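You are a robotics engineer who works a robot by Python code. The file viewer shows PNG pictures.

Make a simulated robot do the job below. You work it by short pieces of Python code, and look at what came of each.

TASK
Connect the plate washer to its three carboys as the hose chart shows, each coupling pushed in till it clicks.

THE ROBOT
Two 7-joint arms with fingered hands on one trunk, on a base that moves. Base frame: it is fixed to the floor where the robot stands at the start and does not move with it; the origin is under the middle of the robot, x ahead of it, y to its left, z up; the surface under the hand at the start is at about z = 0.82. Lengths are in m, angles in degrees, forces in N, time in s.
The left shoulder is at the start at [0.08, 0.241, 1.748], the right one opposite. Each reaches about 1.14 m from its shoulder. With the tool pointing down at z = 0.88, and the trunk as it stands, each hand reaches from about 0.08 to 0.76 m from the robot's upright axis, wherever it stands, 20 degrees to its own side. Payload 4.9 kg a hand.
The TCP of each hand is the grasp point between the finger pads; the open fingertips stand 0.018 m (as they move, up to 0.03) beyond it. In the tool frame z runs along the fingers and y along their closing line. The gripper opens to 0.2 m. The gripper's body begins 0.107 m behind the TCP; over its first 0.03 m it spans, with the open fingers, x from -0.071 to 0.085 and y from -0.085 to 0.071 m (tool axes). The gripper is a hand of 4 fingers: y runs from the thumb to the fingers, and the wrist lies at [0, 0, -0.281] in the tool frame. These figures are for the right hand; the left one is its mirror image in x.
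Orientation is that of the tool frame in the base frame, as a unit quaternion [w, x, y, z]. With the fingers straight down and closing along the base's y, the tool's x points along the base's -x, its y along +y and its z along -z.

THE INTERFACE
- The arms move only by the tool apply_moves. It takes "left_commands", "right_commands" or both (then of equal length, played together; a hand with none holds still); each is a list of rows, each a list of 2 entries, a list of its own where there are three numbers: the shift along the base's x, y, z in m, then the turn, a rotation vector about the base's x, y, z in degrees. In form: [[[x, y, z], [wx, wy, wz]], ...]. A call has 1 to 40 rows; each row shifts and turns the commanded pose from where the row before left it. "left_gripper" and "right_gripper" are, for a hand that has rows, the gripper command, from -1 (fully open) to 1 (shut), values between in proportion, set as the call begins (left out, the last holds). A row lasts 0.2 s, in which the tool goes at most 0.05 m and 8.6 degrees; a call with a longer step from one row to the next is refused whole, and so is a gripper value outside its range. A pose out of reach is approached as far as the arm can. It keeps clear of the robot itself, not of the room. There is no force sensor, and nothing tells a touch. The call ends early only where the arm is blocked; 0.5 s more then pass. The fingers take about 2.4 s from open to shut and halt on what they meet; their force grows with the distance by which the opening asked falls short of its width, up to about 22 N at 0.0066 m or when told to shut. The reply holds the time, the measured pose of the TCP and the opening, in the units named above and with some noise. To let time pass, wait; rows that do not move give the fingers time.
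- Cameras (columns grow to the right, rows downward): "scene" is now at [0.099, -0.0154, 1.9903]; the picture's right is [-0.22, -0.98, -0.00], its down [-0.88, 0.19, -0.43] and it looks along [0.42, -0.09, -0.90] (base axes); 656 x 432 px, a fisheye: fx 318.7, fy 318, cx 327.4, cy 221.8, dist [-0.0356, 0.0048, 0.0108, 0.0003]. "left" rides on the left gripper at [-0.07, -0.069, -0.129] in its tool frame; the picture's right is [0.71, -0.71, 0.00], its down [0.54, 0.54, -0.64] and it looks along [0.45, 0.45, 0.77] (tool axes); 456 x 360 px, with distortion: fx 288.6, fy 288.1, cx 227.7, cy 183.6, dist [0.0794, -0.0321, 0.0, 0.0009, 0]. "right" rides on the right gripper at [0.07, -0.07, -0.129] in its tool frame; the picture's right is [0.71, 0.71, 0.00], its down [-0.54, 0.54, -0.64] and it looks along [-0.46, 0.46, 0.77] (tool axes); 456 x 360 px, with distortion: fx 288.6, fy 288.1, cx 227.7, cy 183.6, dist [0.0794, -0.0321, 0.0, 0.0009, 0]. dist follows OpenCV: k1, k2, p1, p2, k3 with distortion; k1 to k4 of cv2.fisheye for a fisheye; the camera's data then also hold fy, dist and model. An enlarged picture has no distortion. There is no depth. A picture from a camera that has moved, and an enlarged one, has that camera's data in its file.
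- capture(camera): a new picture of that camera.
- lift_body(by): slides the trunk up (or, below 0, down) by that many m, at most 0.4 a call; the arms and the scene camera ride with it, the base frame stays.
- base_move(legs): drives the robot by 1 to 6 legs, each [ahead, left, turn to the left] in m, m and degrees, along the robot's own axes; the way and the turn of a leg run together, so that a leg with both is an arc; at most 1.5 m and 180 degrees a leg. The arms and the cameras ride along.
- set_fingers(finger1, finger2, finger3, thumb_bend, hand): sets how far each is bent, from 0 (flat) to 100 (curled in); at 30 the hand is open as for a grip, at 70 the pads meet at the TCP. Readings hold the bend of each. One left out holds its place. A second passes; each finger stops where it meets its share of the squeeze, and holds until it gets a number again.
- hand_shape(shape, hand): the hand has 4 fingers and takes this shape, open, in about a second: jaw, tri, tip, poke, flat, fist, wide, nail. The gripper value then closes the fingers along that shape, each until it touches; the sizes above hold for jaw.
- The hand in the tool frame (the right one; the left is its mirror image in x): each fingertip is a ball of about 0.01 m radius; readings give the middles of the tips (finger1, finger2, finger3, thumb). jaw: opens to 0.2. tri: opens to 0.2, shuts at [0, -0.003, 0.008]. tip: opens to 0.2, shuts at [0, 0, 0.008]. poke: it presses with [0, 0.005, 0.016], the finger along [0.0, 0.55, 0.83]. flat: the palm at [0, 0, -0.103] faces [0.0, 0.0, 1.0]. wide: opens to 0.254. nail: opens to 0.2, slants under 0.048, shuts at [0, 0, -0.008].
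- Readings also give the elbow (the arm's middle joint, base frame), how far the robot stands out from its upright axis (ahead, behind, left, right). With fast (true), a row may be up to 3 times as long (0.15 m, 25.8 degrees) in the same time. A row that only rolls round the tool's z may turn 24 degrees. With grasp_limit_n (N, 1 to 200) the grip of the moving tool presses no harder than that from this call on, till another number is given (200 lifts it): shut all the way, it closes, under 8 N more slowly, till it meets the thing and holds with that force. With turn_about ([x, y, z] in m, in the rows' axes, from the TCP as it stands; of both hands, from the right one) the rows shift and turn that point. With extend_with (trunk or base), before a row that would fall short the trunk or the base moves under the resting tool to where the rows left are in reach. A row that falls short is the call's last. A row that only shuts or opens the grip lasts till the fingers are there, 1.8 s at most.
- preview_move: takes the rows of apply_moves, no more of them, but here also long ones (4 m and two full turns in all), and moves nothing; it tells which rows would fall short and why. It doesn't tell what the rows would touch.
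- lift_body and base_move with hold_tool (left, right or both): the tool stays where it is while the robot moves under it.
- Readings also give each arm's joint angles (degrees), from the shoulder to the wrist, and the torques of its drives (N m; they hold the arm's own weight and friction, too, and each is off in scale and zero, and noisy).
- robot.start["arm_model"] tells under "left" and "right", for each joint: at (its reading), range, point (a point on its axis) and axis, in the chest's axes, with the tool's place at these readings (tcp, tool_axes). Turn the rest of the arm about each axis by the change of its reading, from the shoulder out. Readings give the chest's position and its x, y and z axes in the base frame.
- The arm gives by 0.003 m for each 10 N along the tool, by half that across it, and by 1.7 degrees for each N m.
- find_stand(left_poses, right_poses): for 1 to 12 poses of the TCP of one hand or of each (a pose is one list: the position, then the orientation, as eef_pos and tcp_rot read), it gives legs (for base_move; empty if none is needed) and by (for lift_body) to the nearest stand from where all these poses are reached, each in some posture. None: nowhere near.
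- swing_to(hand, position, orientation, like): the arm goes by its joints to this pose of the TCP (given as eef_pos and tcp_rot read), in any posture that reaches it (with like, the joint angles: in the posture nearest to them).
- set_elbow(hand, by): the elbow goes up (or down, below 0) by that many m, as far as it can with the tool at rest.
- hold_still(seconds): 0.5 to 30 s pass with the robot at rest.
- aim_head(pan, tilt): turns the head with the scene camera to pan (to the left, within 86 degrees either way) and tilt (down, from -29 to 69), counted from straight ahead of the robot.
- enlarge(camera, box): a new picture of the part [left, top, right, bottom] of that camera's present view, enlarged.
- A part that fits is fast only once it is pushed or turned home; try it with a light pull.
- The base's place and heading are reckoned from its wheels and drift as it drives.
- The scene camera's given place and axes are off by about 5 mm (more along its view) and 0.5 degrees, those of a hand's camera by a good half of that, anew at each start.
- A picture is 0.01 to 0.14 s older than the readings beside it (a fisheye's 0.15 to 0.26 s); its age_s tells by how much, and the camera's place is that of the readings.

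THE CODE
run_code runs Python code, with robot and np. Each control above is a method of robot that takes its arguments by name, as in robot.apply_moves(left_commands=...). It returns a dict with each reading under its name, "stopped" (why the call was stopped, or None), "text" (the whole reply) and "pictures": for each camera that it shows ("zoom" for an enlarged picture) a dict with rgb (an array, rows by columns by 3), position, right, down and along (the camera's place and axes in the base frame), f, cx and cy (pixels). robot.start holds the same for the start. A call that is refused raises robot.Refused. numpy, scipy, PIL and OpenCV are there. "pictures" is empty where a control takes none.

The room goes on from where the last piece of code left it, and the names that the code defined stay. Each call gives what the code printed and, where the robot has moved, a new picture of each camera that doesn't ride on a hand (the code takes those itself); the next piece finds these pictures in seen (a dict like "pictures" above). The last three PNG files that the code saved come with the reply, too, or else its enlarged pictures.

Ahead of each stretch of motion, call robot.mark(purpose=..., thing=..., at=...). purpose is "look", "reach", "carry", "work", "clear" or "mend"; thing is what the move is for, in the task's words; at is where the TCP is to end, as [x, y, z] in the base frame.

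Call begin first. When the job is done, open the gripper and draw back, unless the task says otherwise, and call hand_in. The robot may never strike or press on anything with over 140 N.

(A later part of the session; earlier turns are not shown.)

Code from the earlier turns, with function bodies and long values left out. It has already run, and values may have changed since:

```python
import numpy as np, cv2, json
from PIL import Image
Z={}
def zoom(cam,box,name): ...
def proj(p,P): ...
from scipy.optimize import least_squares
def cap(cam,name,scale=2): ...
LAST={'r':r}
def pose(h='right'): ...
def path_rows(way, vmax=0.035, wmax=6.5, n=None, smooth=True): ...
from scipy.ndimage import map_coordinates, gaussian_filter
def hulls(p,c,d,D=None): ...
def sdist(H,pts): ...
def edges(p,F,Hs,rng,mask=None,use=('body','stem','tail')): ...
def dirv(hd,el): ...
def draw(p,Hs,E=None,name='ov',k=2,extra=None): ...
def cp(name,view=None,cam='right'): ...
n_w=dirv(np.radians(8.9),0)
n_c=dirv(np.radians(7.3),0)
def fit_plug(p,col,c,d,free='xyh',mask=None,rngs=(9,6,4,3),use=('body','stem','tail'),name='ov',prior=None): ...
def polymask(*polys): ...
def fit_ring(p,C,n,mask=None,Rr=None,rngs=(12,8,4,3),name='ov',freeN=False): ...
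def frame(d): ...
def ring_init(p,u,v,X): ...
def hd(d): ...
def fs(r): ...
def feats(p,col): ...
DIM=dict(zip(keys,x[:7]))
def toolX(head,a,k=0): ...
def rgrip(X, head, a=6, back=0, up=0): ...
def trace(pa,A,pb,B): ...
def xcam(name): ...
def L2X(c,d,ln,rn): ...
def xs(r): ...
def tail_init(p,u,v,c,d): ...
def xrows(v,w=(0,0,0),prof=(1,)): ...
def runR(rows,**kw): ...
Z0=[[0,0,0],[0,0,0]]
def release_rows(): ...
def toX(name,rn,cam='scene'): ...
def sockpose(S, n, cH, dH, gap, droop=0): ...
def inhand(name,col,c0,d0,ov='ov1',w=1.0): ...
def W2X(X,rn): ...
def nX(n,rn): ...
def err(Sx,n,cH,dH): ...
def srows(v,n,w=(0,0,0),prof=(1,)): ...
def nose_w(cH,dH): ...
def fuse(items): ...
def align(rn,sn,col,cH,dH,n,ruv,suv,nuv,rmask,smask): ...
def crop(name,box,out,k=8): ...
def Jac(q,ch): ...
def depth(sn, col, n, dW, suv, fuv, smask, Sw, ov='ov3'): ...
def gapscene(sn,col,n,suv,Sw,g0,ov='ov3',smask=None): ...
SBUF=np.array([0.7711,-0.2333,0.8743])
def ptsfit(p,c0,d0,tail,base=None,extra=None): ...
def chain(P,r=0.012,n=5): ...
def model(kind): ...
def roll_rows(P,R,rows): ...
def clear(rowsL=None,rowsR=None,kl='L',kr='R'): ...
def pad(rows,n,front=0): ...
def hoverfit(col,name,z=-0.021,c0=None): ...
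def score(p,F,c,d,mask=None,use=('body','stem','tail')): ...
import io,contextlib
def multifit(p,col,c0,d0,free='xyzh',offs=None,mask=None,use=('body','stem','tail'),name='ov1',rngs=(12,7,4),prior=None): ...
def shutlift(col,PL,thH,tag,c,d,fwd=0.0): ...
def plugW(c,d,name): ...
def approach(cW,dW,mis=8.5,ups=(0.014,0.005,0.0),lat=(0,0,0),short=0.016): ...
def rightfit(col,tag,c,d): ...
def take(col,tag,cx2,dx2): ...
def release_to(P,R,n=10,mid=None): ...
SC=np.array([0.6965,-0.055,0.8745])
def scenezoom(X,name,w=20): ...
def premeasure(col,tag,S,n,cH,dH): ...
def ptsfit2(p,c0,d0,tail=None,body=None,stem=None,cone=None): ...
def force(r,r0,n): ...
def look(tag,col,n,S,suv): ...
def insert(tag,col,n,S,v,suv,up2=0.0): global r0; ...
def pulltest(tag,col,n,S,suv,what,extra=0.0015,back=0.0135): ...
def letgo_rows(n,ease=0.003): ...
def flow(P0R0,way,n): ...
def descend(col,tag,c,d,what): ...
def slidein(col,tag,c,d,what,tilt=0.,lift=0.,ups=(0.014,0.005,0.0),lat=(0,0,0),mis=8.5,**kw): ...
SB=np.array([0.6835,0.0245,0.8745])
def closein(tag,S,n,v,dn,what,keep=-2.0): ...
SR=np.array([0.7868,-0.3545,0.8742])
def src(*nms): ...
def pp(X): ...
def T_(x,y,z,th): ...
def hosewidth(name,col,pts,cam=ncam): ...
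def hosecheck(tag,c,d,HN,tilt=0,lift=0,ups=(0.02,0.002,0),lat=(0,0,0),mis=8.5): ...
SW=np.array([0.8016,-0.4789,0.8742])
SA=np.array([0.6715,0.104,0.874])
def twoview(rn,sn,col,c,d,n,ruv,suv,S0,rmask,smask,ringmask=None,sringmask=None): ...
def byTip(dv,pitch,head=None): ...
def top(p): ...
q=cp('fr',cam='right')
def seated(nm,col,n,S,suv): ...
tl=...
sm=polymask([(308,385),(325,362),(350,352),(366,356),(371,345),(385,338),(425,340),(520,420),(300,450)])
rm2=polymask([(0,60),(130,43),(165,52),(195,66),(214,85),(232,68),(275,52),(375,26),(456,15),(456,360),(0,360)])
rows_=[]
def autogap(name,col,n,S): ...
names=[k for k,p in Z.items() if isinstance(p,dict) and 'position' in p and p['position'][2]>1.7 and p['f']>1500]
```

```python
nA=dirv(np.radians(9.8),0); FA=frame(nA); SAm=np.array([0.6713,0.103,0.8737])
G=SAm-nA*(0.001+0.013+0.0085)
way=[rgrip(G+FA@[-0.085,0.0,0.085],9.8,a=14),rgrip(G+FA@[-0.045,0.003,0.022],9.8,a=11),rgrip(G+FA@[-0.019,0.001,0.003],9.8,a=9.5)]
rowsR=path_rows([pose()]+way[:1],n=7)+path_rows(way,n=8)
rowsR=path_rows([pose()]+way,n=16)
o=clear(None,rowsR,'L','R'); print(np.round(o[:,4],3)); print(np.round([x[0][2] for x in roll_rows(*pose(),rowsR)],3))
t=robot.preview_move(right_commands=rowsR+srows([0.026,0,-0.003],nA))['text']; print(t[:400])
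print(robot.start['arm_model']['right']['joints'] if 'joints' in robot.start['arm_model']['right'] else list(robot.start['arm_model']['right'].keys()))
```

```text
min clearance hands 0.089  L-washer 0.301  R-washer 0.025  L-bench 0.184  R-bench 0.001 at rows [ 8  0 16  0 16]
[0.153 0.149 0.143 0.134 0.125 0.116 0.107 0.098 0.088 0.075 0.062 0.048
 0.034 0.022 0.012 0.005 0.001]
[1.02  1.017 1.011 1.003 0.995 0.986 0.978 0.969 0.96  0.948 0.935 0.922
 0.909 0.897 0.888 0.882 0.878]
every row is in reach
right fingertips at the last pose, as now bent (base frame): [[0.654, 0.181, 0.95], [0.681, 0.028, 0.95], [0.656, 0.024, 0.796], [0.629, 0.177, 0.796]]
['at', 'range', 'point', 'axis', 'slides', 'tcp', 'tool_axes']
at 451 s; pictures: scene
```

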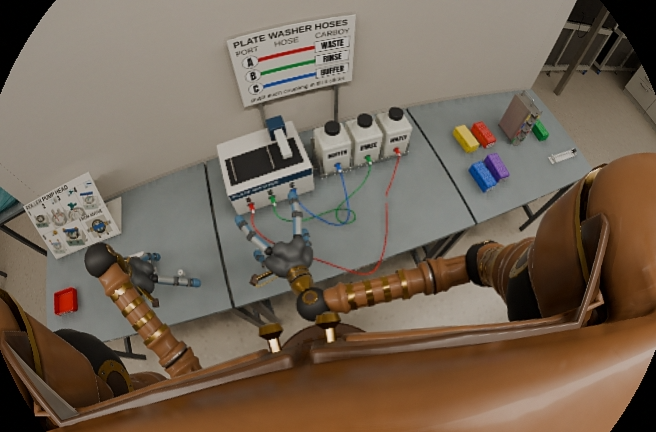

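```python
way=[rgrip(G+FA@[-0.085,0.0,0.085],9.8,a=15),rgrip(G+FA@[-0.045,0.003,0.023],9.8,a=12),rgrip(G+FA@[-0.017,0.001,0.004],9.8,a=11)]
rowsR=path_rows([pose()]+way,n=16)
robot.mark(purpose='reach',thing='red coupling in port A (to check that it has clicked)',at=rgrip(G,9.8,a=11)[0].tolist())
r=runR(rowsR,right_gripper=0.62); print(r['stopped'],r['right_joint angles'])
cap('right','k1e'); zoom('right',[195,100,275,170],'k1d')
cx=W2X(SAm-nA*0.014,'k1d'); dx=nX(nA,'k1d'); print('expected',cx,hd(dx),np.degrees(np.arcsin(dx[2])))
cx2,dx2=multifit(xcam('k1d'),'red',cx,dx,free='xyzhe',offs=[(0,b,z) for b in(0,-.002,.002) for z in(0,-.002,.002)],use=('body','tail'),rngs=(12,7,4),prior=lambda c_,d_:np.r_[(c_-cx)*100,(d_-dx)*57*0.5])
```

```text
t 455.1 [62.0, 63.0, 63.0, 62.0] tips [[-0.0002, 0.0199, 0.0211], [-0.0002, -0.02, 0.0199], [0.0001, -0.0209, -0.021], [0.0002, 0.0206, -0.0207]] open 0.0381 TCP [0.6241, 0.0967, 0.8779] tau [-0.62, -11.53, -3.52, 12.5, -0.89, 1.17, 0.1] 
None [75.0, -11.6, -108.6, 57.3, 51.0, 33.1, -7.9]
expected [ 0.0247 -0.0029  0.0035] -0.17535207976203374 10.762843381334388
fit [ 0.0239 -0.0021  0.0024] head 1.3 el 11.7 med 0.41 n 162
at 455 s; pictures: scene, k1e.png, k1d.png, ov1.png
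```

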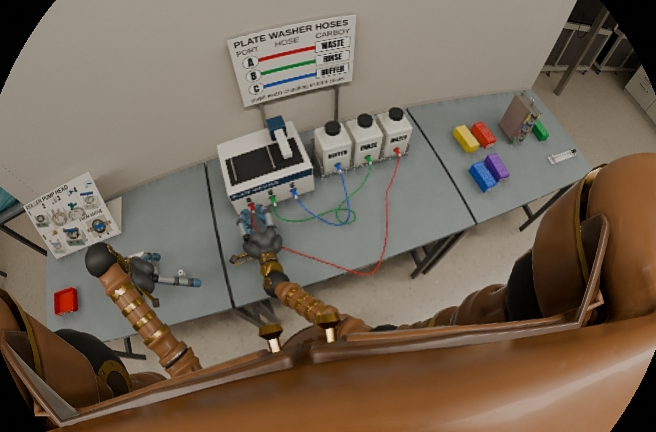

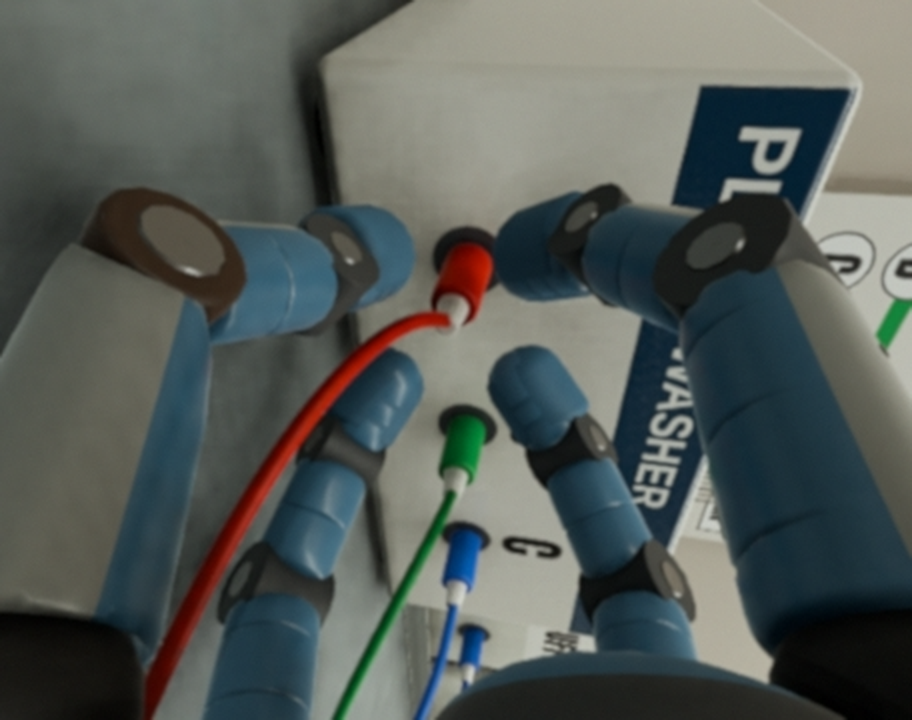

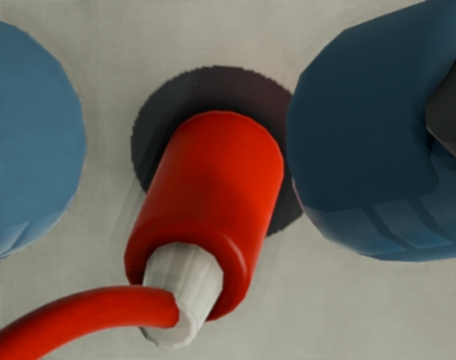

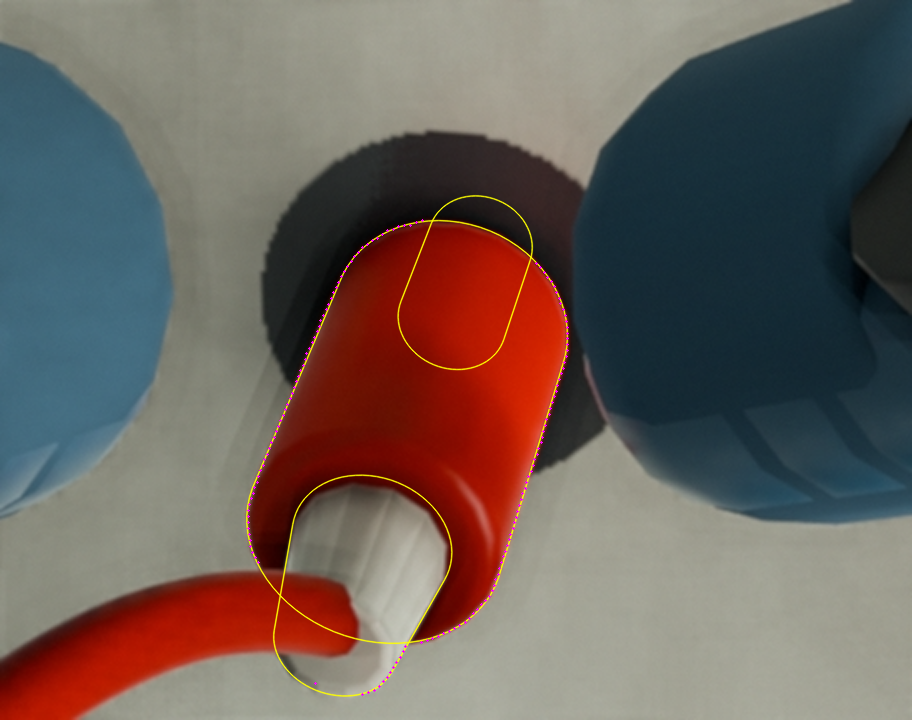

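```python
dv=cx2-dx2*0.007; print('step',dv)
r=runR(xrows(dv,prof=(2,3,2,1))); zoom('right',[200,115,270,175],'k1f')
c1_,d1_=fit_plug(xcam('k1f'),'red',cx2-dv,dx2,free='xyzhe',name=None,use=('body','tail'),rngs=(14,8,6,4,3)); gp=c1_-d1_*0.007; print('grip point',gp)
r0=LAST['r']
if np.abs(gp[1:]).max()<0.0013:
    r=runR([Z0],right_gripper=1,grasp_limit_n=10); force(r,r0,nA)
    zoom('right',[195,120,265,182],'k1R'); scenezoom(SAm,'k1S'); print('gap',autogap('k1S','red',n_w,SA))
```

```text
step [ 0.017  -0.0023  0.001 ]
t 456.3 [62.0, 63.0, 63.0, 62.0] tips [[-0.0002, 0.0199, 0.0211], [0.0003, -0.0204, 0.0205], [0.0001, -0.0209, -0.021], [0.0002, 0.0206, -0.0207]] open 0.0389 TCP [0.6415, 0.098, 0.8762] tau [-0.75, -14.03, -3.56, 12.91, -0.73, 1.3, 0.17] 
fit [0.0067 0.0007 0.0018] head 0.9 el 11.6 med 0.26 n 180
grip point [-0.0002  0.0006  0.0004]
t 458.2 [68.0, 68.0, 67.0, 68.0] tips [[0.0008, 0.0106, 0.0095], [0.0018, -0.0103, 0.0109], [0.0009, -0.011, -0.0118], [0.0005, 0.0104, -0.0111]] open 0.0088 TCP [0.64, 0.0989, 0.876] tau [0.39, -14.42, -3.96, 12.24, -0.96, 1.4, 0.15] 
force on the work (fwd,left,up) [0.9 0.1 0.2] moved [-0.0013  0.0011 -0.0002]
gap 0.001299999999999993
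at 458 s; pictures: scene, k1f.png, k1R.png, k1S.png
```

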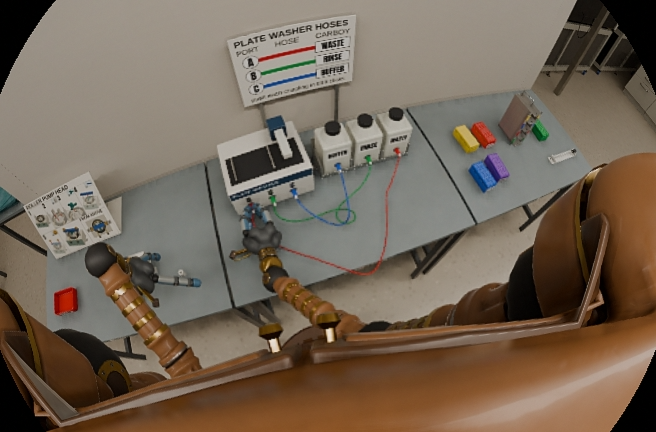

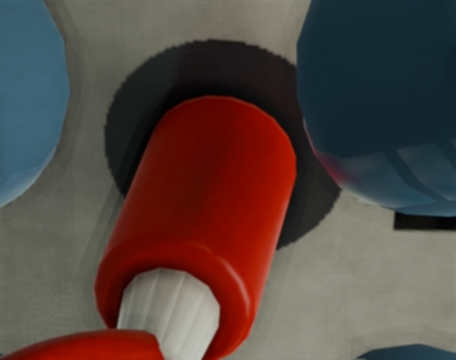

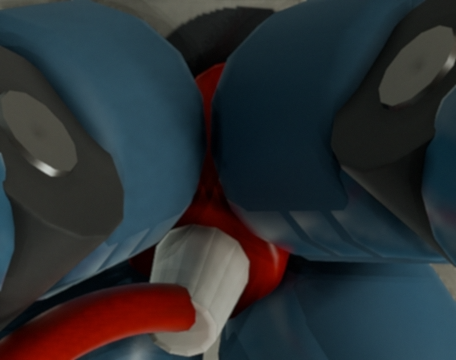

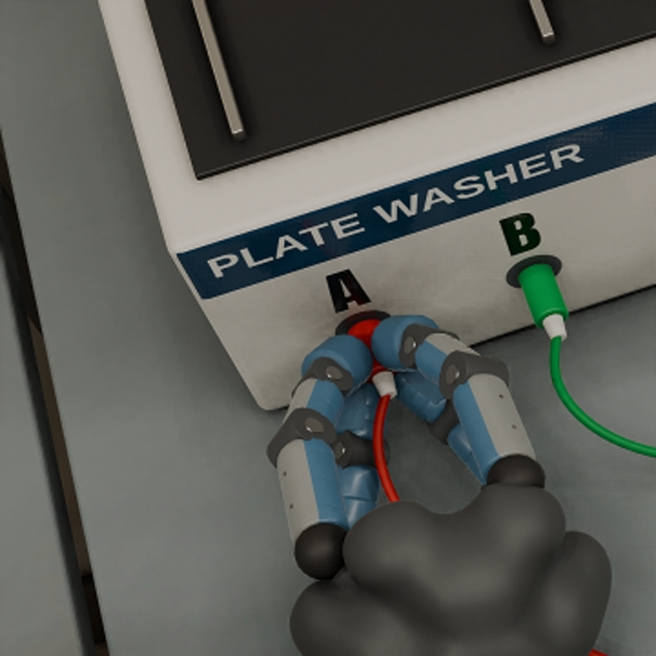

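```python
def gA(tag):
    zoom('right',[195,120,265,182],tag+'R'); scenezoom(SAm,tag+'S'); g=autogap(tag+'S','red',n_w,SA); print(tag,'gap',g); return g
robot.mark(purpose='work',thing='red coupling in port A (light pull with a small wiggle)',at=(pose()[0]-nA*0.003).tolist())
r0=LAST['r']
r=runR(srows([-0.003,0,0],nA,prof=(1,1,1))); force(r,r0,nA); g=gA('k2')
if g is not None and g<0.0025:
    e_=0.0007; wig=[]
    for l,u in [(e_,0),(-2*e_,0),(e_,e_),(0,-2*e_),(0,e_)]: wig+=srows([0,l,u],nA,prof=(1,1))
    r=runR(wig); force(r,r0,nA); g=gA('k3')
ims=[]
for nm in ['fA','k1S','k2S']+(['k3S'] if 'k3S' in Z else []):
    ims.append(np.asarray(Image.open(nm+'.png').convert('RGB').crop((325,295,425,415)).resize((400,480),Image.LANCZOS)))
Image.fromarray(np.hstack(ims)).save('cmpA.png')
```

```text
t 459.0 [68.0, 68.0, 67.0, 68.0] tips [[0.0008, 0.0106, 0.0095], [0.0018, -0.0103, 0.0109], [0.0009, -0.011, -0.0118], [0.0005, 0.0104, -0.0111]] open 0.0091 TCP [0.6396, 0.0987, 0.8764] tau [-1.57, -13.39, -4.38, 10.42, -0.72, 1.33, 0.14] 
force on the work (fwd,left,up) [-7.8 -0.9  0.2] moved [-0.0004 -0.0001  0.0004]
k2 gap 0.001299999999999993
t 461.1 [67.0, 68.0, 67.0, 68.0] tips [[0.0013, 0.0106, 0.0107], [0.0018, -0.0103, 0.0109], [0.0009, -0.011, -0.0118], [0.0005, 0.0104, -0.0111]] open 0.0089 TCP [0.6393, 0.0972, 0.877] tau [-1.68, -13.31, -4.28, 9.91, -0.64, 1.25, 0.16] 
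force on the work (fwd,left,up) [-8.4 -0.9 -0.3] moved [-0.001  -0.0016  0.001 ]
k3 gap 0.001299999999999993
at 461 s; pictures: scene, k3R.png, k3S.png, cmpA.png
```

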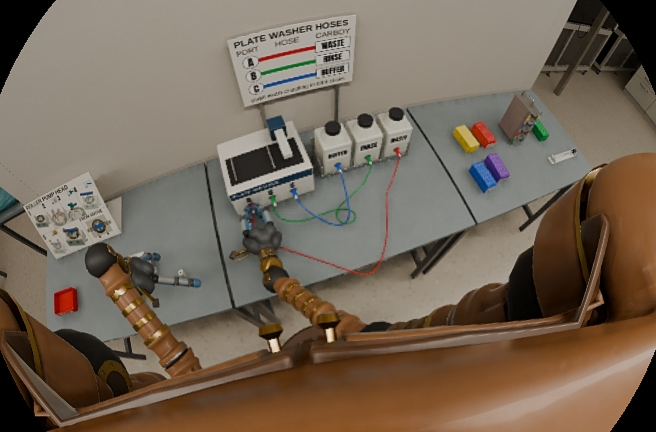

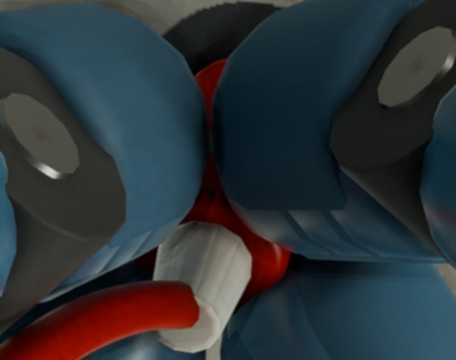

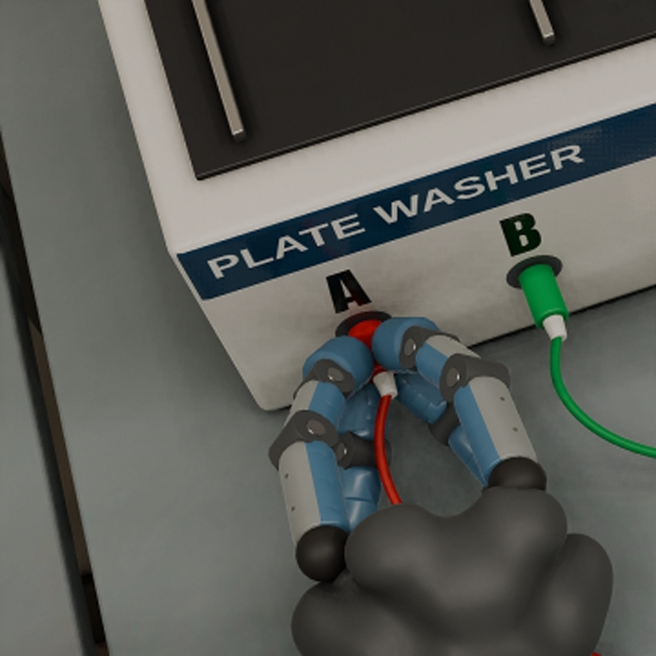

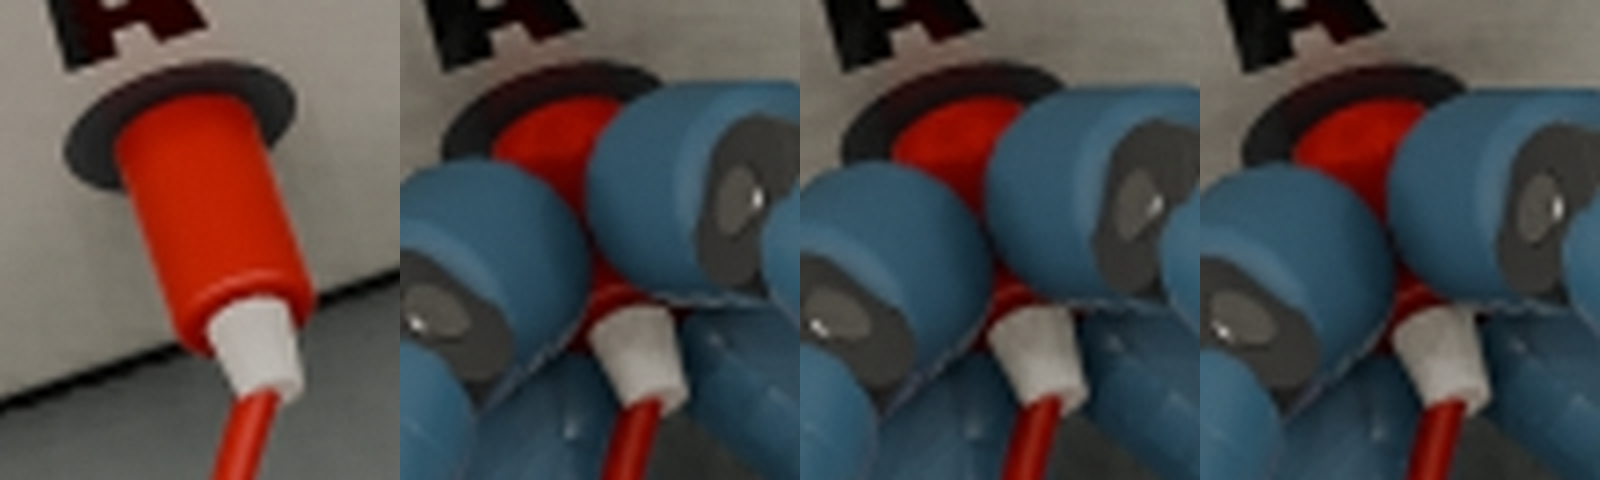

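```python
r=runR(srows([0,0.0006,0.0013],nA,prof=(1,1,1))); force(r,r0,nA); g=gA('k4')
if g is not None and g<0.0025:
    r=runR(srows([0,0.0004,0.0015],nA,prof=(1,1,1))); force(r,r0,nA); g=gA('k5')
ims=[]
for nm in ['fA','k3S','k4S']+(['k5S'] if 'k5S' in Z else []):
    ims.append(np.asarray(Image.open(nm+'.png').convert('RGB').crop((325,295,425,415)).resize((400,480),Image.LANCZOS)))
Image.fromarray(np.hstack(ims)).save('cmpA.png')
```

```text
t 462.0 [67.0, 68.0, 67.0, 68.0] tips [[0.0014, 0.0091, 0.0101], [0.0018, -0.0103, 0.0109], [0.0009, -0.011, -0.0118], [0.0005, 0.0104, -0.0111]] open 0.0089 TCP [0.6393, 0.0984, 0.8772] tau [-1.13, -13.61, -4.39, 11.94, -0.88, 1.52, 0.15] 
force on the work (fwd,left,up) [-5.3 -0.7  1.1] moved [-0.0008 -0.0004  0.0012]
k4 gap 0.0011999999999999927
t 462.6 [68.0, 68.0, 67.0, 68.0] tips [[0.0014, 0.0091, 0.0101], [0.0018, -0.0103, 0.0109], [0.0009, -0.011, -0.0118], [0.0005, 0.0104, -0.0111]] open 0.0089 TCP [0.6392, 0.0989, 0.8775] tau [-2.35, -14.54, -4.42, 11.99, -0.91, 1.43, 0.1] 
force on the work (fwd,left,up) [-6.8 -0.   1.7] moved [-0.0008  0.0001  0.0015]
k5 gap 0.0010999999999999925
at 463 s; pictures: scene, k5R.png, k5S.png, cmpA.png
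```

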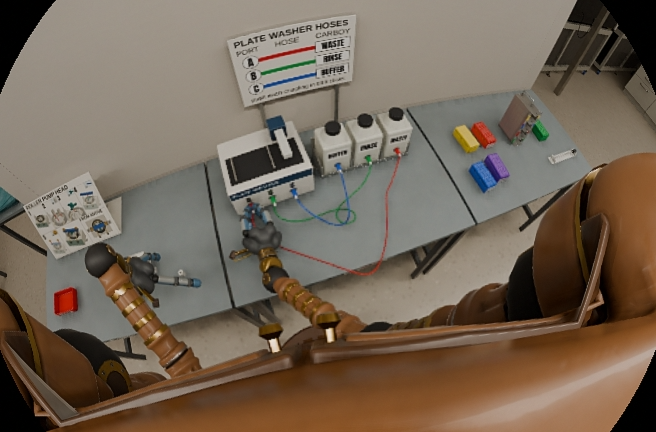

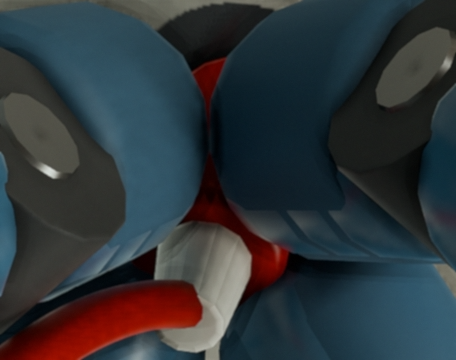

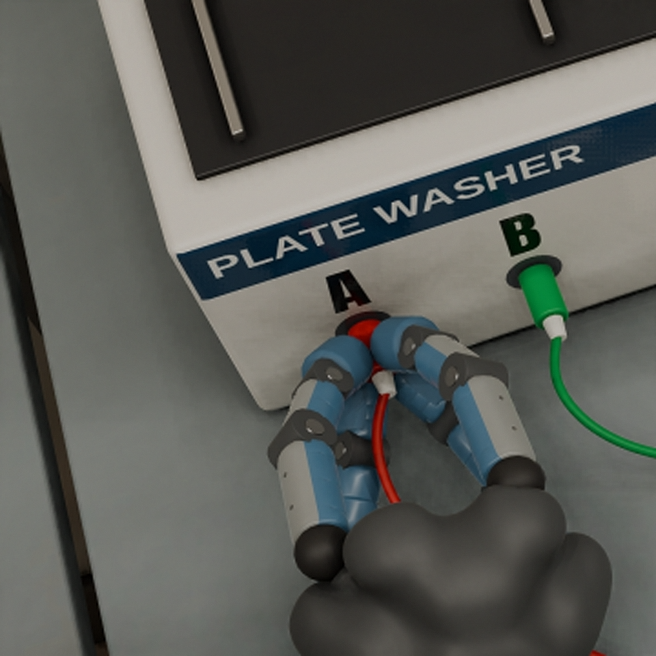

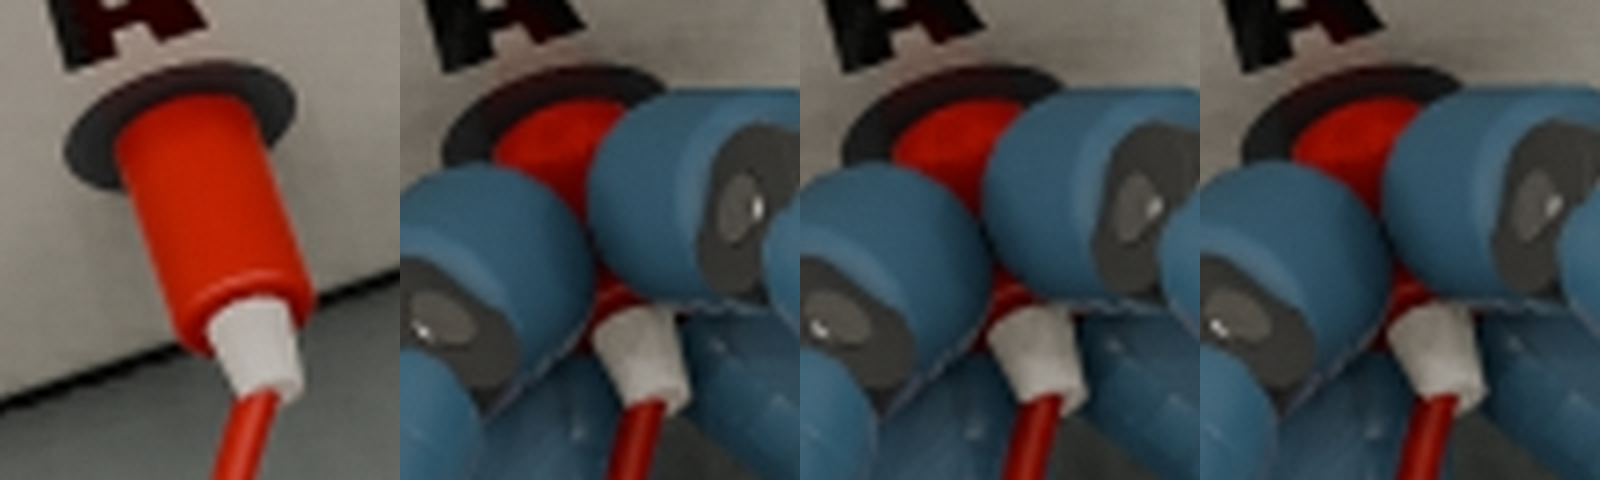

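```python
wig=srows([-0.0004,0.0015,0.0006],nA,prof=(1,1))+srows([0,-0.0028,0.0008],nA,prof=(1,1,1))+srows([0,0.0028,0.0008],nA,prof=(1,1,1))+srows([0,-0.0015,0.0006],nA,prof=(1,1))
r=runR(wig); force(r,r0,nA); g=gA('k6')
ims=[]
for nm in ['fA','k3S','k5S','k6S']:
    ims.append(np.asarray(Image.open(nm+'.png').convert('RGB').crop((325,295,425,415)).resize((400,480),Image.LANCZOS)))
Image.fromarray(np.hstack(ims)).save('cmpA.png')
```

```text
t 464.7 [68.0, 68.0, 67.0, 68.0] tips [[0.0006, 0.0112, 0.0086], [0.0007, -0.0105, 0.011], [0.0009, -0.011, -0.0118], [0.0005, 0.0104, -0.0111]] open 0.0083 TCP [0.6401, 0.0985, 0.8798] tau [-2.43, -14.55, -5.13, 14.05, -1.34, 1.97, 0.17] 
force on the work (fwd,left,up) [-7.  -0.2  4.9] moved [ 0.     -0.0004  0.0038]
k6 gap 0.0006999999999999936
at 465 s; pictures: scene, k6R.png, k6S.png, cmpA.png
```

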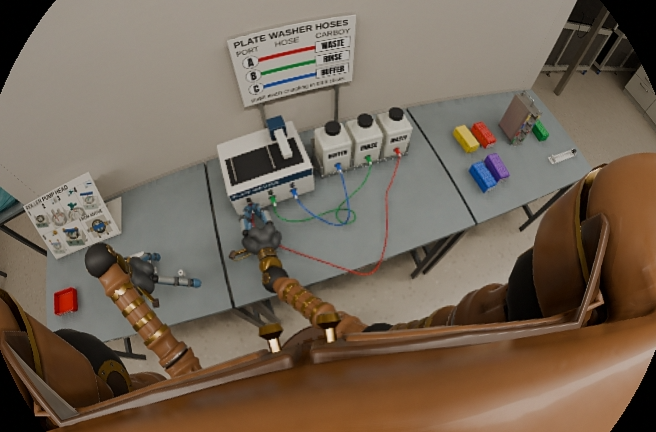

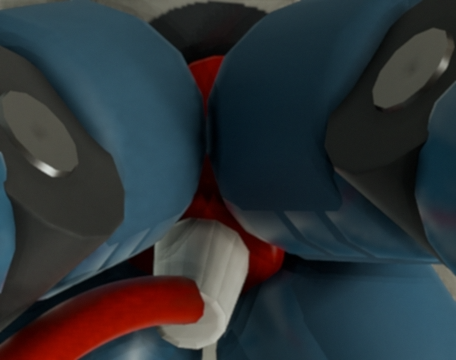

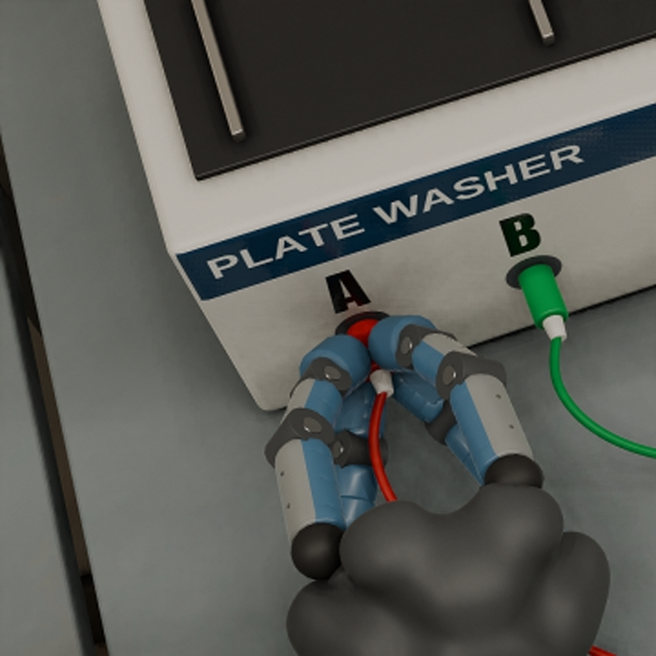

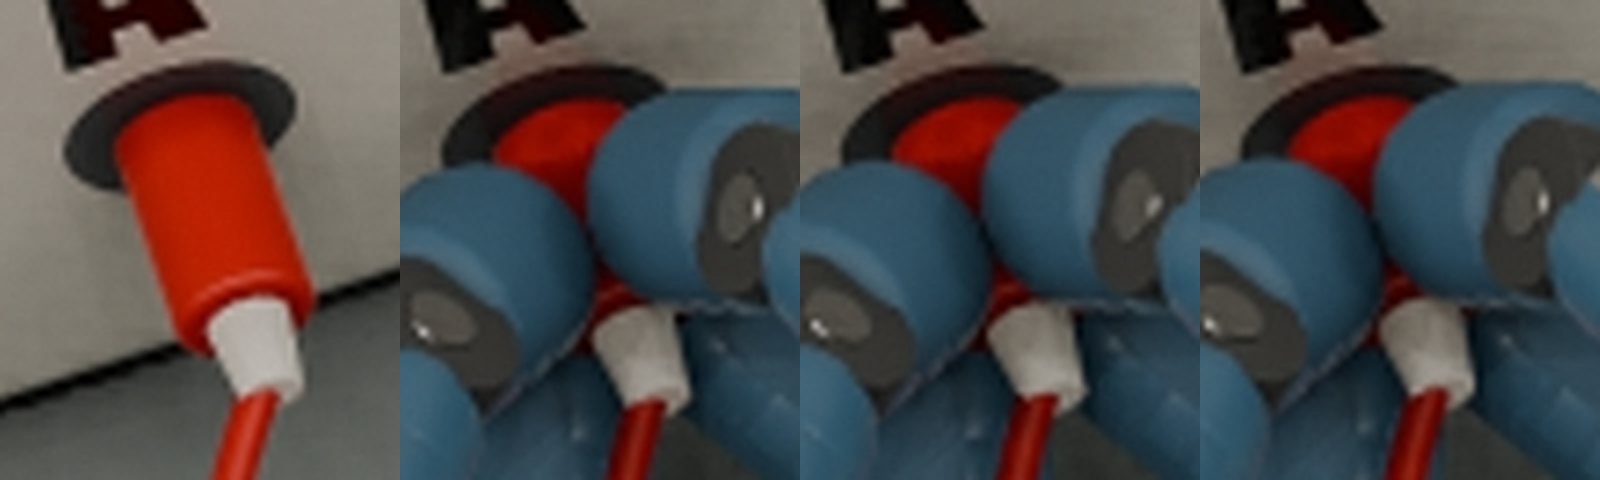

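```python
robot.mark(purpose='work',thing='red coupling in port A (press home)',at=(pose()[0]+nA*0.001-[0,0,0.002]).tolist())
r=runR(srows([0.0034,-0.0004,-0.0036],nA,prof=(1,1))+srows([0.005,0,0],nA,prof=(1,1))+srows([-0.0042,0,0],nA,prof=(1,1))); force(r,r0,nA); gA('k7')
rowsR=[Z0]*2+srows([-0.028,0,0.013],nA,prof=(1,2,3)); P1=roll_rows(*pose(),rowsR)[-1]
b2=rgrip(G+FA@[-0.08,0.0,0.08],9.8,a=15); rowsR+=flow(P1,[b2],4)
fin=(np.array([0.495,0.035,1.02]),toolX(14,18,3)); rows2=path_rows([b2,fin],n=8)+[Z0]*3
t=robot.preview_move(right_commands=rowsR+rows2)['text']; print(t[:120])
if t.startswith('every'):
    robot.mark(purpose='clear',thing='red coupling in port A let go; hand drawn back and opened',at=fin[0].tolist())
    r=runR(rowsR,right_gripper=0.64)
    if not r['stopped']: r=runR(rows2,right_gripper=-1); print(r['stopped'])
    for nm,col,n,S in [('A','red',n_w,SA),('B','green',n_w,SB),('C','blue',n_w,SC),('BUFFER','blue',n_c,SBUF),('RINSE','green',n_c,SR),('WASTE','red',n_c,SW)]:
        scenezoom(np.array(S),'h'+nm); print(nm,autogap('h'+nm,col,n,S))
    scenezoom(np.array([0.66,-0.17,0.86]),'end5',w=195); cap('right','end6')
```

```text
t 466.1 [68.0, 68.0, 67.0, 68.0] tips [[0.0006, 0.0112, 0.0086], [0.0007, -0.0105, 0.011], [0.0009, -0.011, -0.0118], [0.0005, 0.0104, -0.0111]] open 0.0084 TCP [0.6399, 0.0981, 0.8786] tau [-0.26, -14.98, -4.74, 13.37, -0.96, 1.24, 0.06] 
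force on the work (fwd,left,up) [1.2 1.  0.2] moved [-0.0002 -0.0008  0.0026]
k7 gap -0.00010000000000000503
every row is in reach
right fingertips at the last pose, as now bent (base frame): [[0.505, 0.048, 1.026], [0.509, 0.027
t 469.3 [63.0, 63.0, 63.0, 63.0] tips [[-0.0001, 0.0197, 0.0196], [0.0008, -0.0187, 0.0198], [0.0003, -0.0197, -0.0195], [-0.0004, 0.0192, -0.0199]] open 0.036 TCP [0.5649, 0.0848, 0.955] tau [0.5, 1.19, 2.72, 13.04, -1.91, 0.33, 0.22] 
t 471.8 [30.0, 30.0, 30.0, 30.0] tips [[0.0, 0.0781, 0.0779], [0.0003, -0.0774, 0.078], [0.0, -0.0776, -0.0783], [-0.001, 0.0776, -0.078]] open 0.1992 TCP [0.4969, 0.0342, 1.0208] tau [0.22, 4.55, 4.1, 12.89, -1.98, 0.11, 0.2] 
None
A -0.00010000000000000503
B 0.0011999999999999927
C 0.0010999999999999925
BUFFER 0.00019999999999999445
RINSE 0.0006999999999999936
WASTE 9.999999999999462e-05
at 472 s; pictures: scene, hWASTE.png, end5.png, end6.png
```

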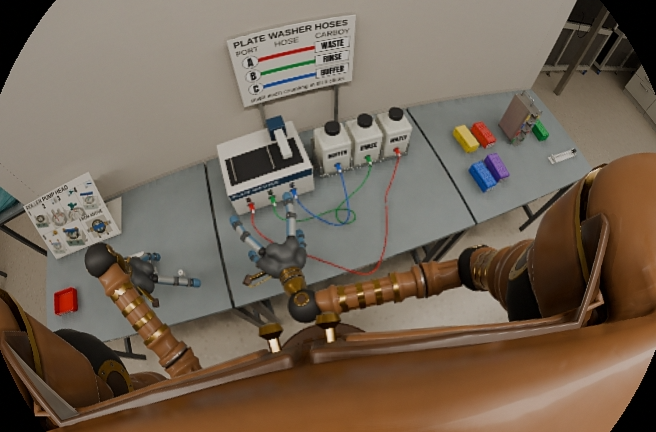

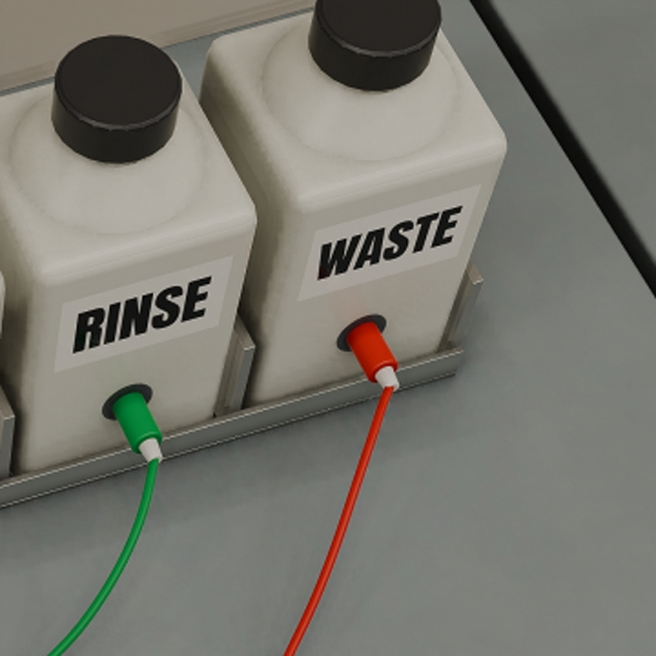

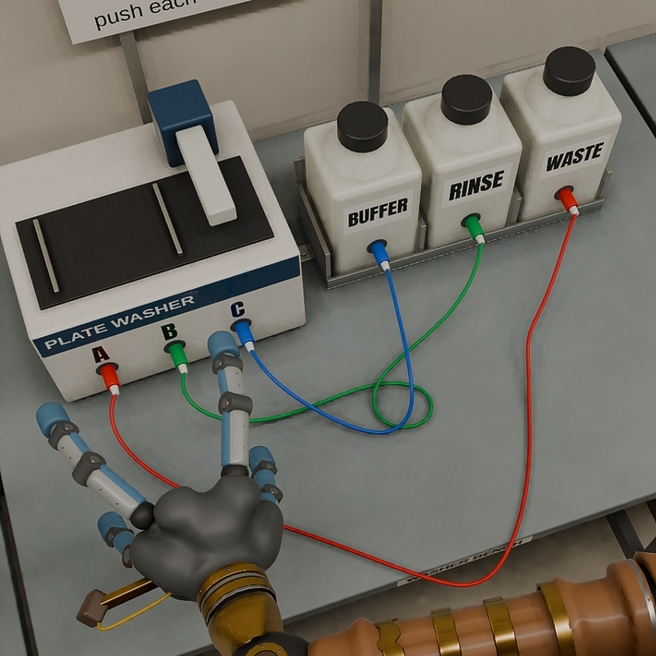

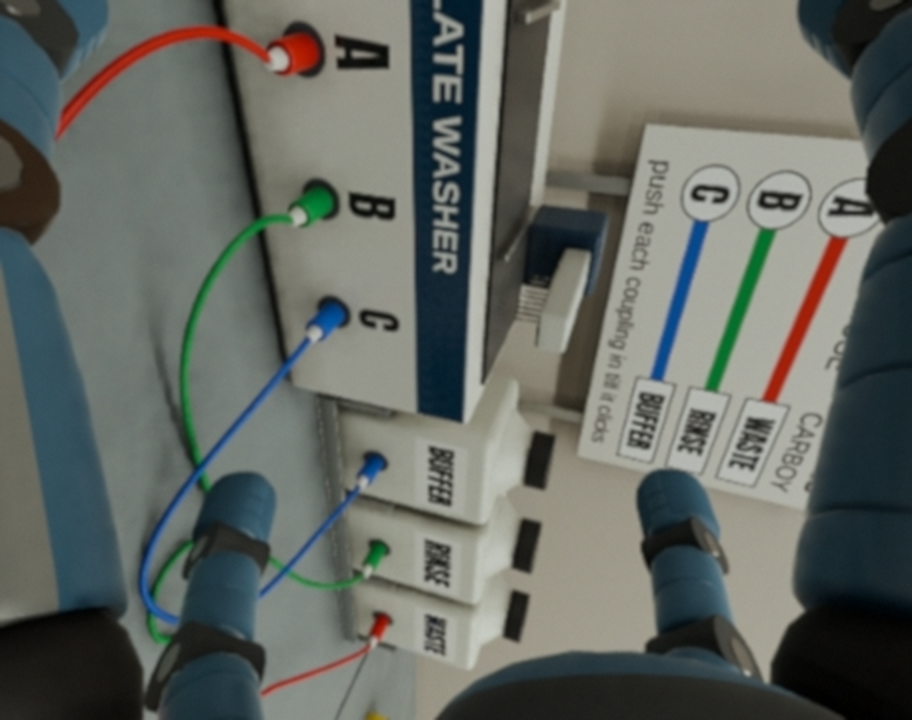

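```python
def gpt(S,n,gap): return np.array(S)-n*(gap+0.013+0.007)
def inway(G,n,lat=(0,0.002,0.001)):
    F=frame(n); h=hd(n); return [rgrip(G+F@[-0.075,lat[0],0.06],h,a=14),rgrip(G+F@[-0.045,lat[1],0.023],h,a=12),rgrip(G+F@[-0.017,lat[2],0.004],h,a=11)]
def outway(G,n):
    F=frame(n); h=hd(n); return [rgrip(G+F@[-0.028,0,0.013],h,a=11.5),rgrip(G+F@[-0.062,0,0.052],h,a=13.5)]
nW=dirv(np.radians(10),0); nC=dirv(np.radians(7.6),0)
GB,GC,GR=gpt(SB-[0,0.0005,0.0005],nW,0.0012),gpt(SC-[0,0.0005,0.0005],nW,0.0011),gpt(SR,nC,0.0007)
wB=inway(GB,nW,(-0.002,-0.001,0)); wC=inway(GC,nW,(-0.004,-0.006,-0.002)); wR=inway(GR,nC,(0.002,0.004,0.001))
ch=[path_rows([pose()]+wB,n=15),path_rows([wB[-1],rgrip(GB,10,a=11)],n=3),path_rows([rgrip(GB,10,a=11)]+outway(GB,nW)+wC,n=14),path_rows([wC[-1],rgrip(GC,10,a=11)],n=3)]
ch2=path_rows([rgrip(GC,10,a=11)]+outway(GC,nW)+[(np.array([0.635,-0.22,0.955]),toolX(9,14,3))]+wR,n=20)
allr=sum(ch,[]); print(len(allr),robot.preview_move(right_commands=allr)['text'][:300])
coarse=[[np.sum([x[0] for x in c_],0).tolist(),np.sum([x[1] for x in c_],0).tolist()] for c_ in [allr[i:i+3] for i in range(0,len(allr),3)]]
print(robot.preview_move(right_commands=coarse+ch2)['text'][:300])
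o=clear(None,allr+ch2,'L','R'); print(np.round(o[:,2]*1000).astype(int))
print([np.round(x,0).tolist() for x in np.array(robot.start['arm_model']['right']['range'])])
```

```text
35 every row is in reach
right fingertips at the last pose, as now bent (base frame): [[0.677, 0.021, 0.949], [0.704, -0.133, 0.949], [0.674, -0.137, 0.796], [0.647, 0.016, 0.797]]
every row is in reach
right fingertips at the last pose, as now bent (base frame): [[0.753, -0.279, 0.954], [0.774, -0.433, 0.953], [0.744, -0.436, 0.8], [0.723, -0.282, 0.801]]
min clearance hands 0.137  L-washer 0.303  R-washer 0.003  L-bench 0.184  R-bench 0.000 at rows [ 2  0 35  0 18]
[166 161 152 140 128 116 105  95  85  76  66  56  46  35  26  21  16   8
   4  12  24  38  52  62  68  70  73  73  65  52  38  27  20  15   8   3
  13  28  45  58  63  62  62  61  63  71  85 103 122 142 163 176 175 169
 166 160]
[[-107.0, 107.0], [-66.0, 124.0], [-147.0, 147.0], [2.0, 147.0], [-164.0, 164.0], [-115.0, 115.0], [-172.0, 172.0]]
at 472 s; pictures: scene
```

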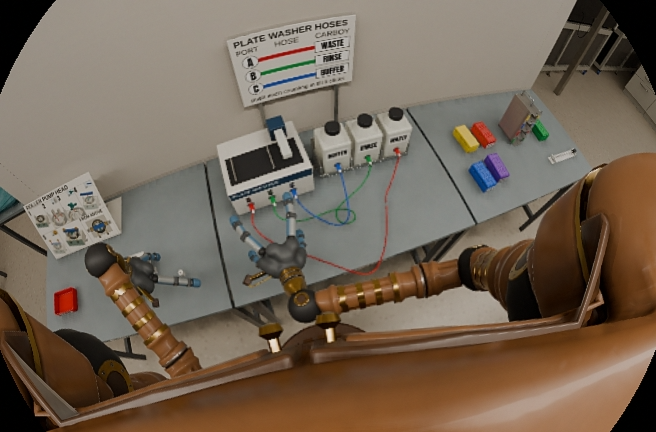

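```python
def sight(tag,col,G,n):
    cap('right',tag+'e'); zoom('right',[195,100,275,170],tag+'d')
    cx=W2X(G+n*0.007,tag+'d'); dx=nX(n,tag+'d'); print('expected',cx,round(hd(dx),1),np.degrees(np.arcsin(dx[2])).round(1))
    return multifit(xcam(tag+'d'),col,cx,dx,free='xyzhe',offs=[(0,b,z) for b in(0,-.002,.002) for z in(0,-.002,.002)],use=('body','tail'),rngs=(12,7,4),prior=lambda c_,d_:np.r_[(c_-cx)*100,(d_-dx)*57*0.5])
robot.mark(purpose='reach',thing='green coupling in port B (stands 1 mm out)',at=rgrip(GB,10,a=11)[0].tolist())
r=runR(ch[0],right_gripper=0.62); print(r['stopped'],r['right_joint angles'])
cx2,dx2=sight('kB','green',GB,nW)
```

```text
t 475.3 [63.0, 63.0, 63.0, 62.0] tips [[-0.0003, 0.0203, 0.0206], [-0.0013, -0.0196, 0.0193], [-0.0008, -0.0197, -0.0203], [-0.0003, 0.0204, -0.0206]] open 0.0398 TCP [0.6379, 0.0165, 0.8774] tau [0.33, 9.23, 3.5, 10.79, -1.36, 1.02, 0.15] 
None [37.4, 18.2, -110.6, 65.9, 101.6, 53.5, -16.4]
expected [ 0.0255 -0.0013  0.0035] 0.1 11.3
fit [ 0.0232 -0.0003  0.0038] head 0.1 el 11.1 med 0.37 n 140
at 475 s; pictures: scene, kBe.png, kBd.png, ov1.png
```

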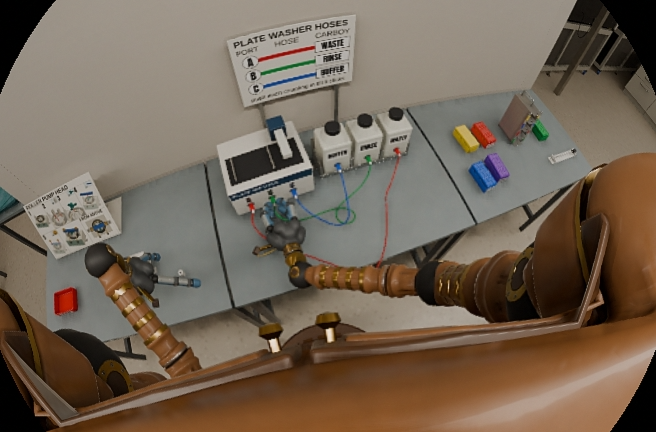

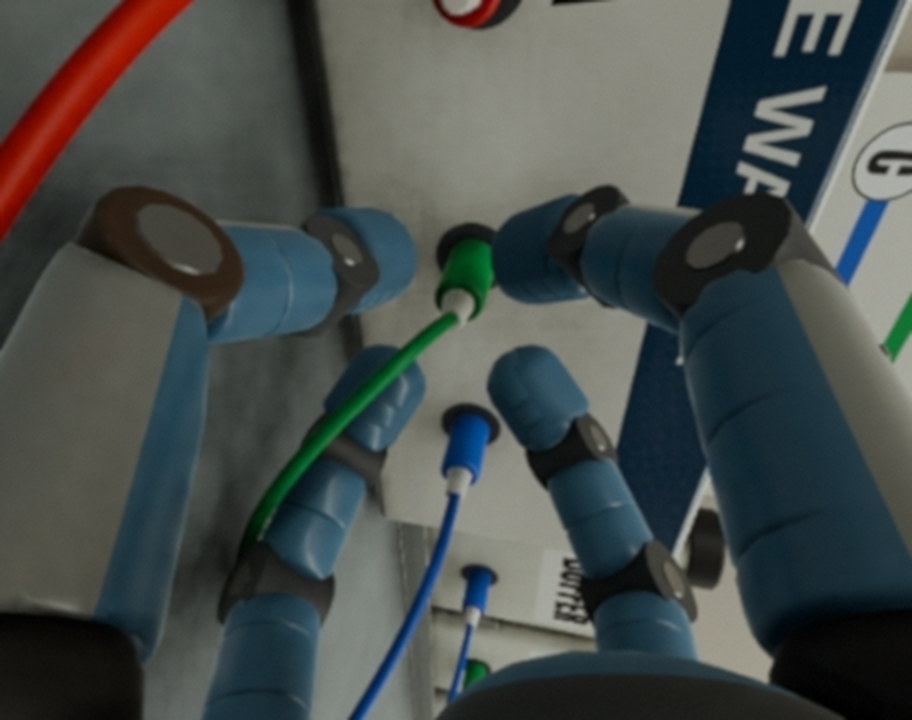

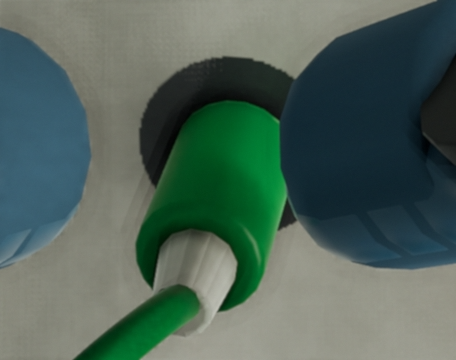

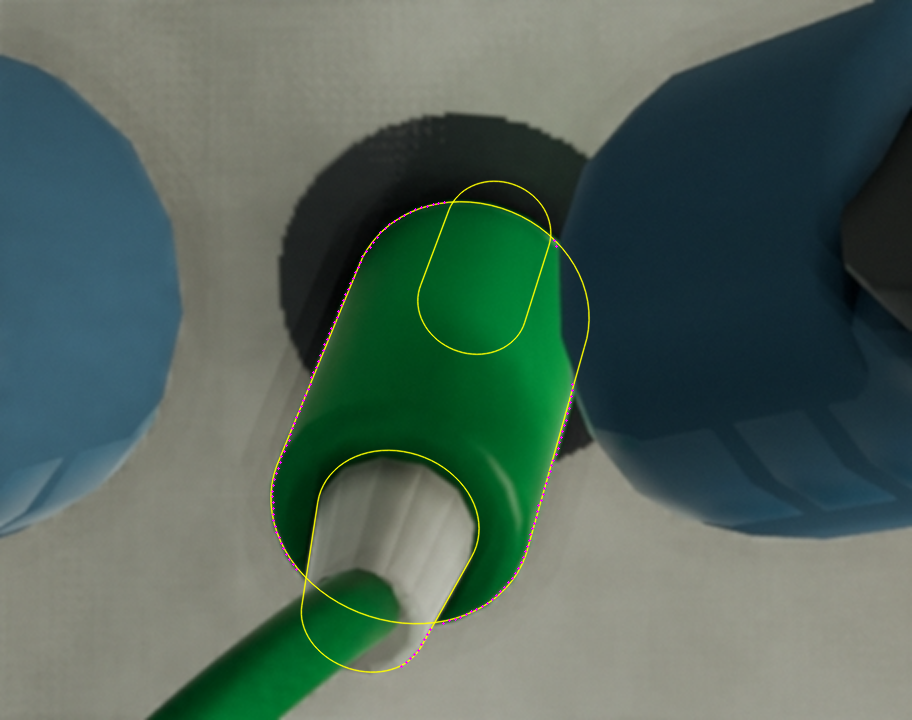

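```python
def presshome(tag,col,n,S,cx,dx,what,push=0.0068,back=0.0054):
    global r0
    r=runR(xrows(cx-dx*0.0072+[0,0,0.0006],prof=(2,3,2,1))); r0=LAST['r']
    robot.mark(purpose='work',thing=what+' (press home)',at=(pose()[0]+n*0.001).tolist())
    r=runR([Z0],right_gripper=1,grasp_limit_n=12)
    r=runR(srows([push,0,0],n,prof=(2,2,1))); force(r,r0,n)
    r=runR(srows([-back,0,0],n,prof=(1,1))); force(r,r0,n)
    scenezoom(np.array(S),tag+'S'); g=autogap(tag+'S',col,n,S); print('gap',g); return g
g=presshome('kB','green',nW,SB,cx2,dx2,'green coupling in port B')
```

```text
t 476.4 [63.0, 62.0, 62.0, 62.0] tips [[-0.0004, 0.0199, 0.0206], [-0.0004, -0.0203, 0.0203], [0.0, -0.0206, -0.0214], [-0.0003, 0.0204, -0.0206]] open 0.0391 TCP [0.6543, 0.0188, 0.8782] tau [0.49, 11.23, 2.87, 11.29, -1.45, 0.9, 0.2] 
t 477.9 [68.0, 67.0, 66.0, 67.0] tips [[0.0008, 0.0097, 0.0095], [0.0005, -0.0114, 0.0115], [0.0013, -0.0134, -0.0133], [-0.0012, 0.0127, -0.0127]] open 0.0141 TCP [0.6538, 0.0192, 0.8785] tau [-0.17, 11.43, 3.46, 10.17, -1.36, 1.03, 0.25] 
t 479.0 [69.0, 69.0, 67.0, 67.0] tips [[-0.0016, 0.0097, 0.0081], [-0.0014, -0.0088, 0.0096], [-0.0001, -0.0122, -0.0122], [0.0, 0.0109, -0.0106]] open 0.0133 TCP [0.6571, 0.0208, 0.8779] tau [0.86, 15.09, 5.86, 11.66, -1.79, 0.39, 0.17] 
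force on the work (fwd,left,up) [10.7  2.3 -1.7] moved [ 0.0031  0.0015 -0.0003]
t 479.8 [69.0, 69.0, 67.0, 67.0] tips [[-0.0016, 0.0097, 0.0081], [-0.0008, -0.0083, 0.0095], [-0.0001, -0.0122, -0.0122], [0.0, 0.0117, -0.0122]] open 0.0128 TCP [0.6567, 0.019, 0.8788] tau [-0.13, 11.12, 2.93, 11.0, -1.55, 0.59, 0.18] 
force on the work (fwd,left,up) [ 1.3  1.1 -0.6] moved [ 0.0024 -0.0002  0.0006]
gap 0.00019999999999999445
at 480 s; pictures: scene, kBS.png
```

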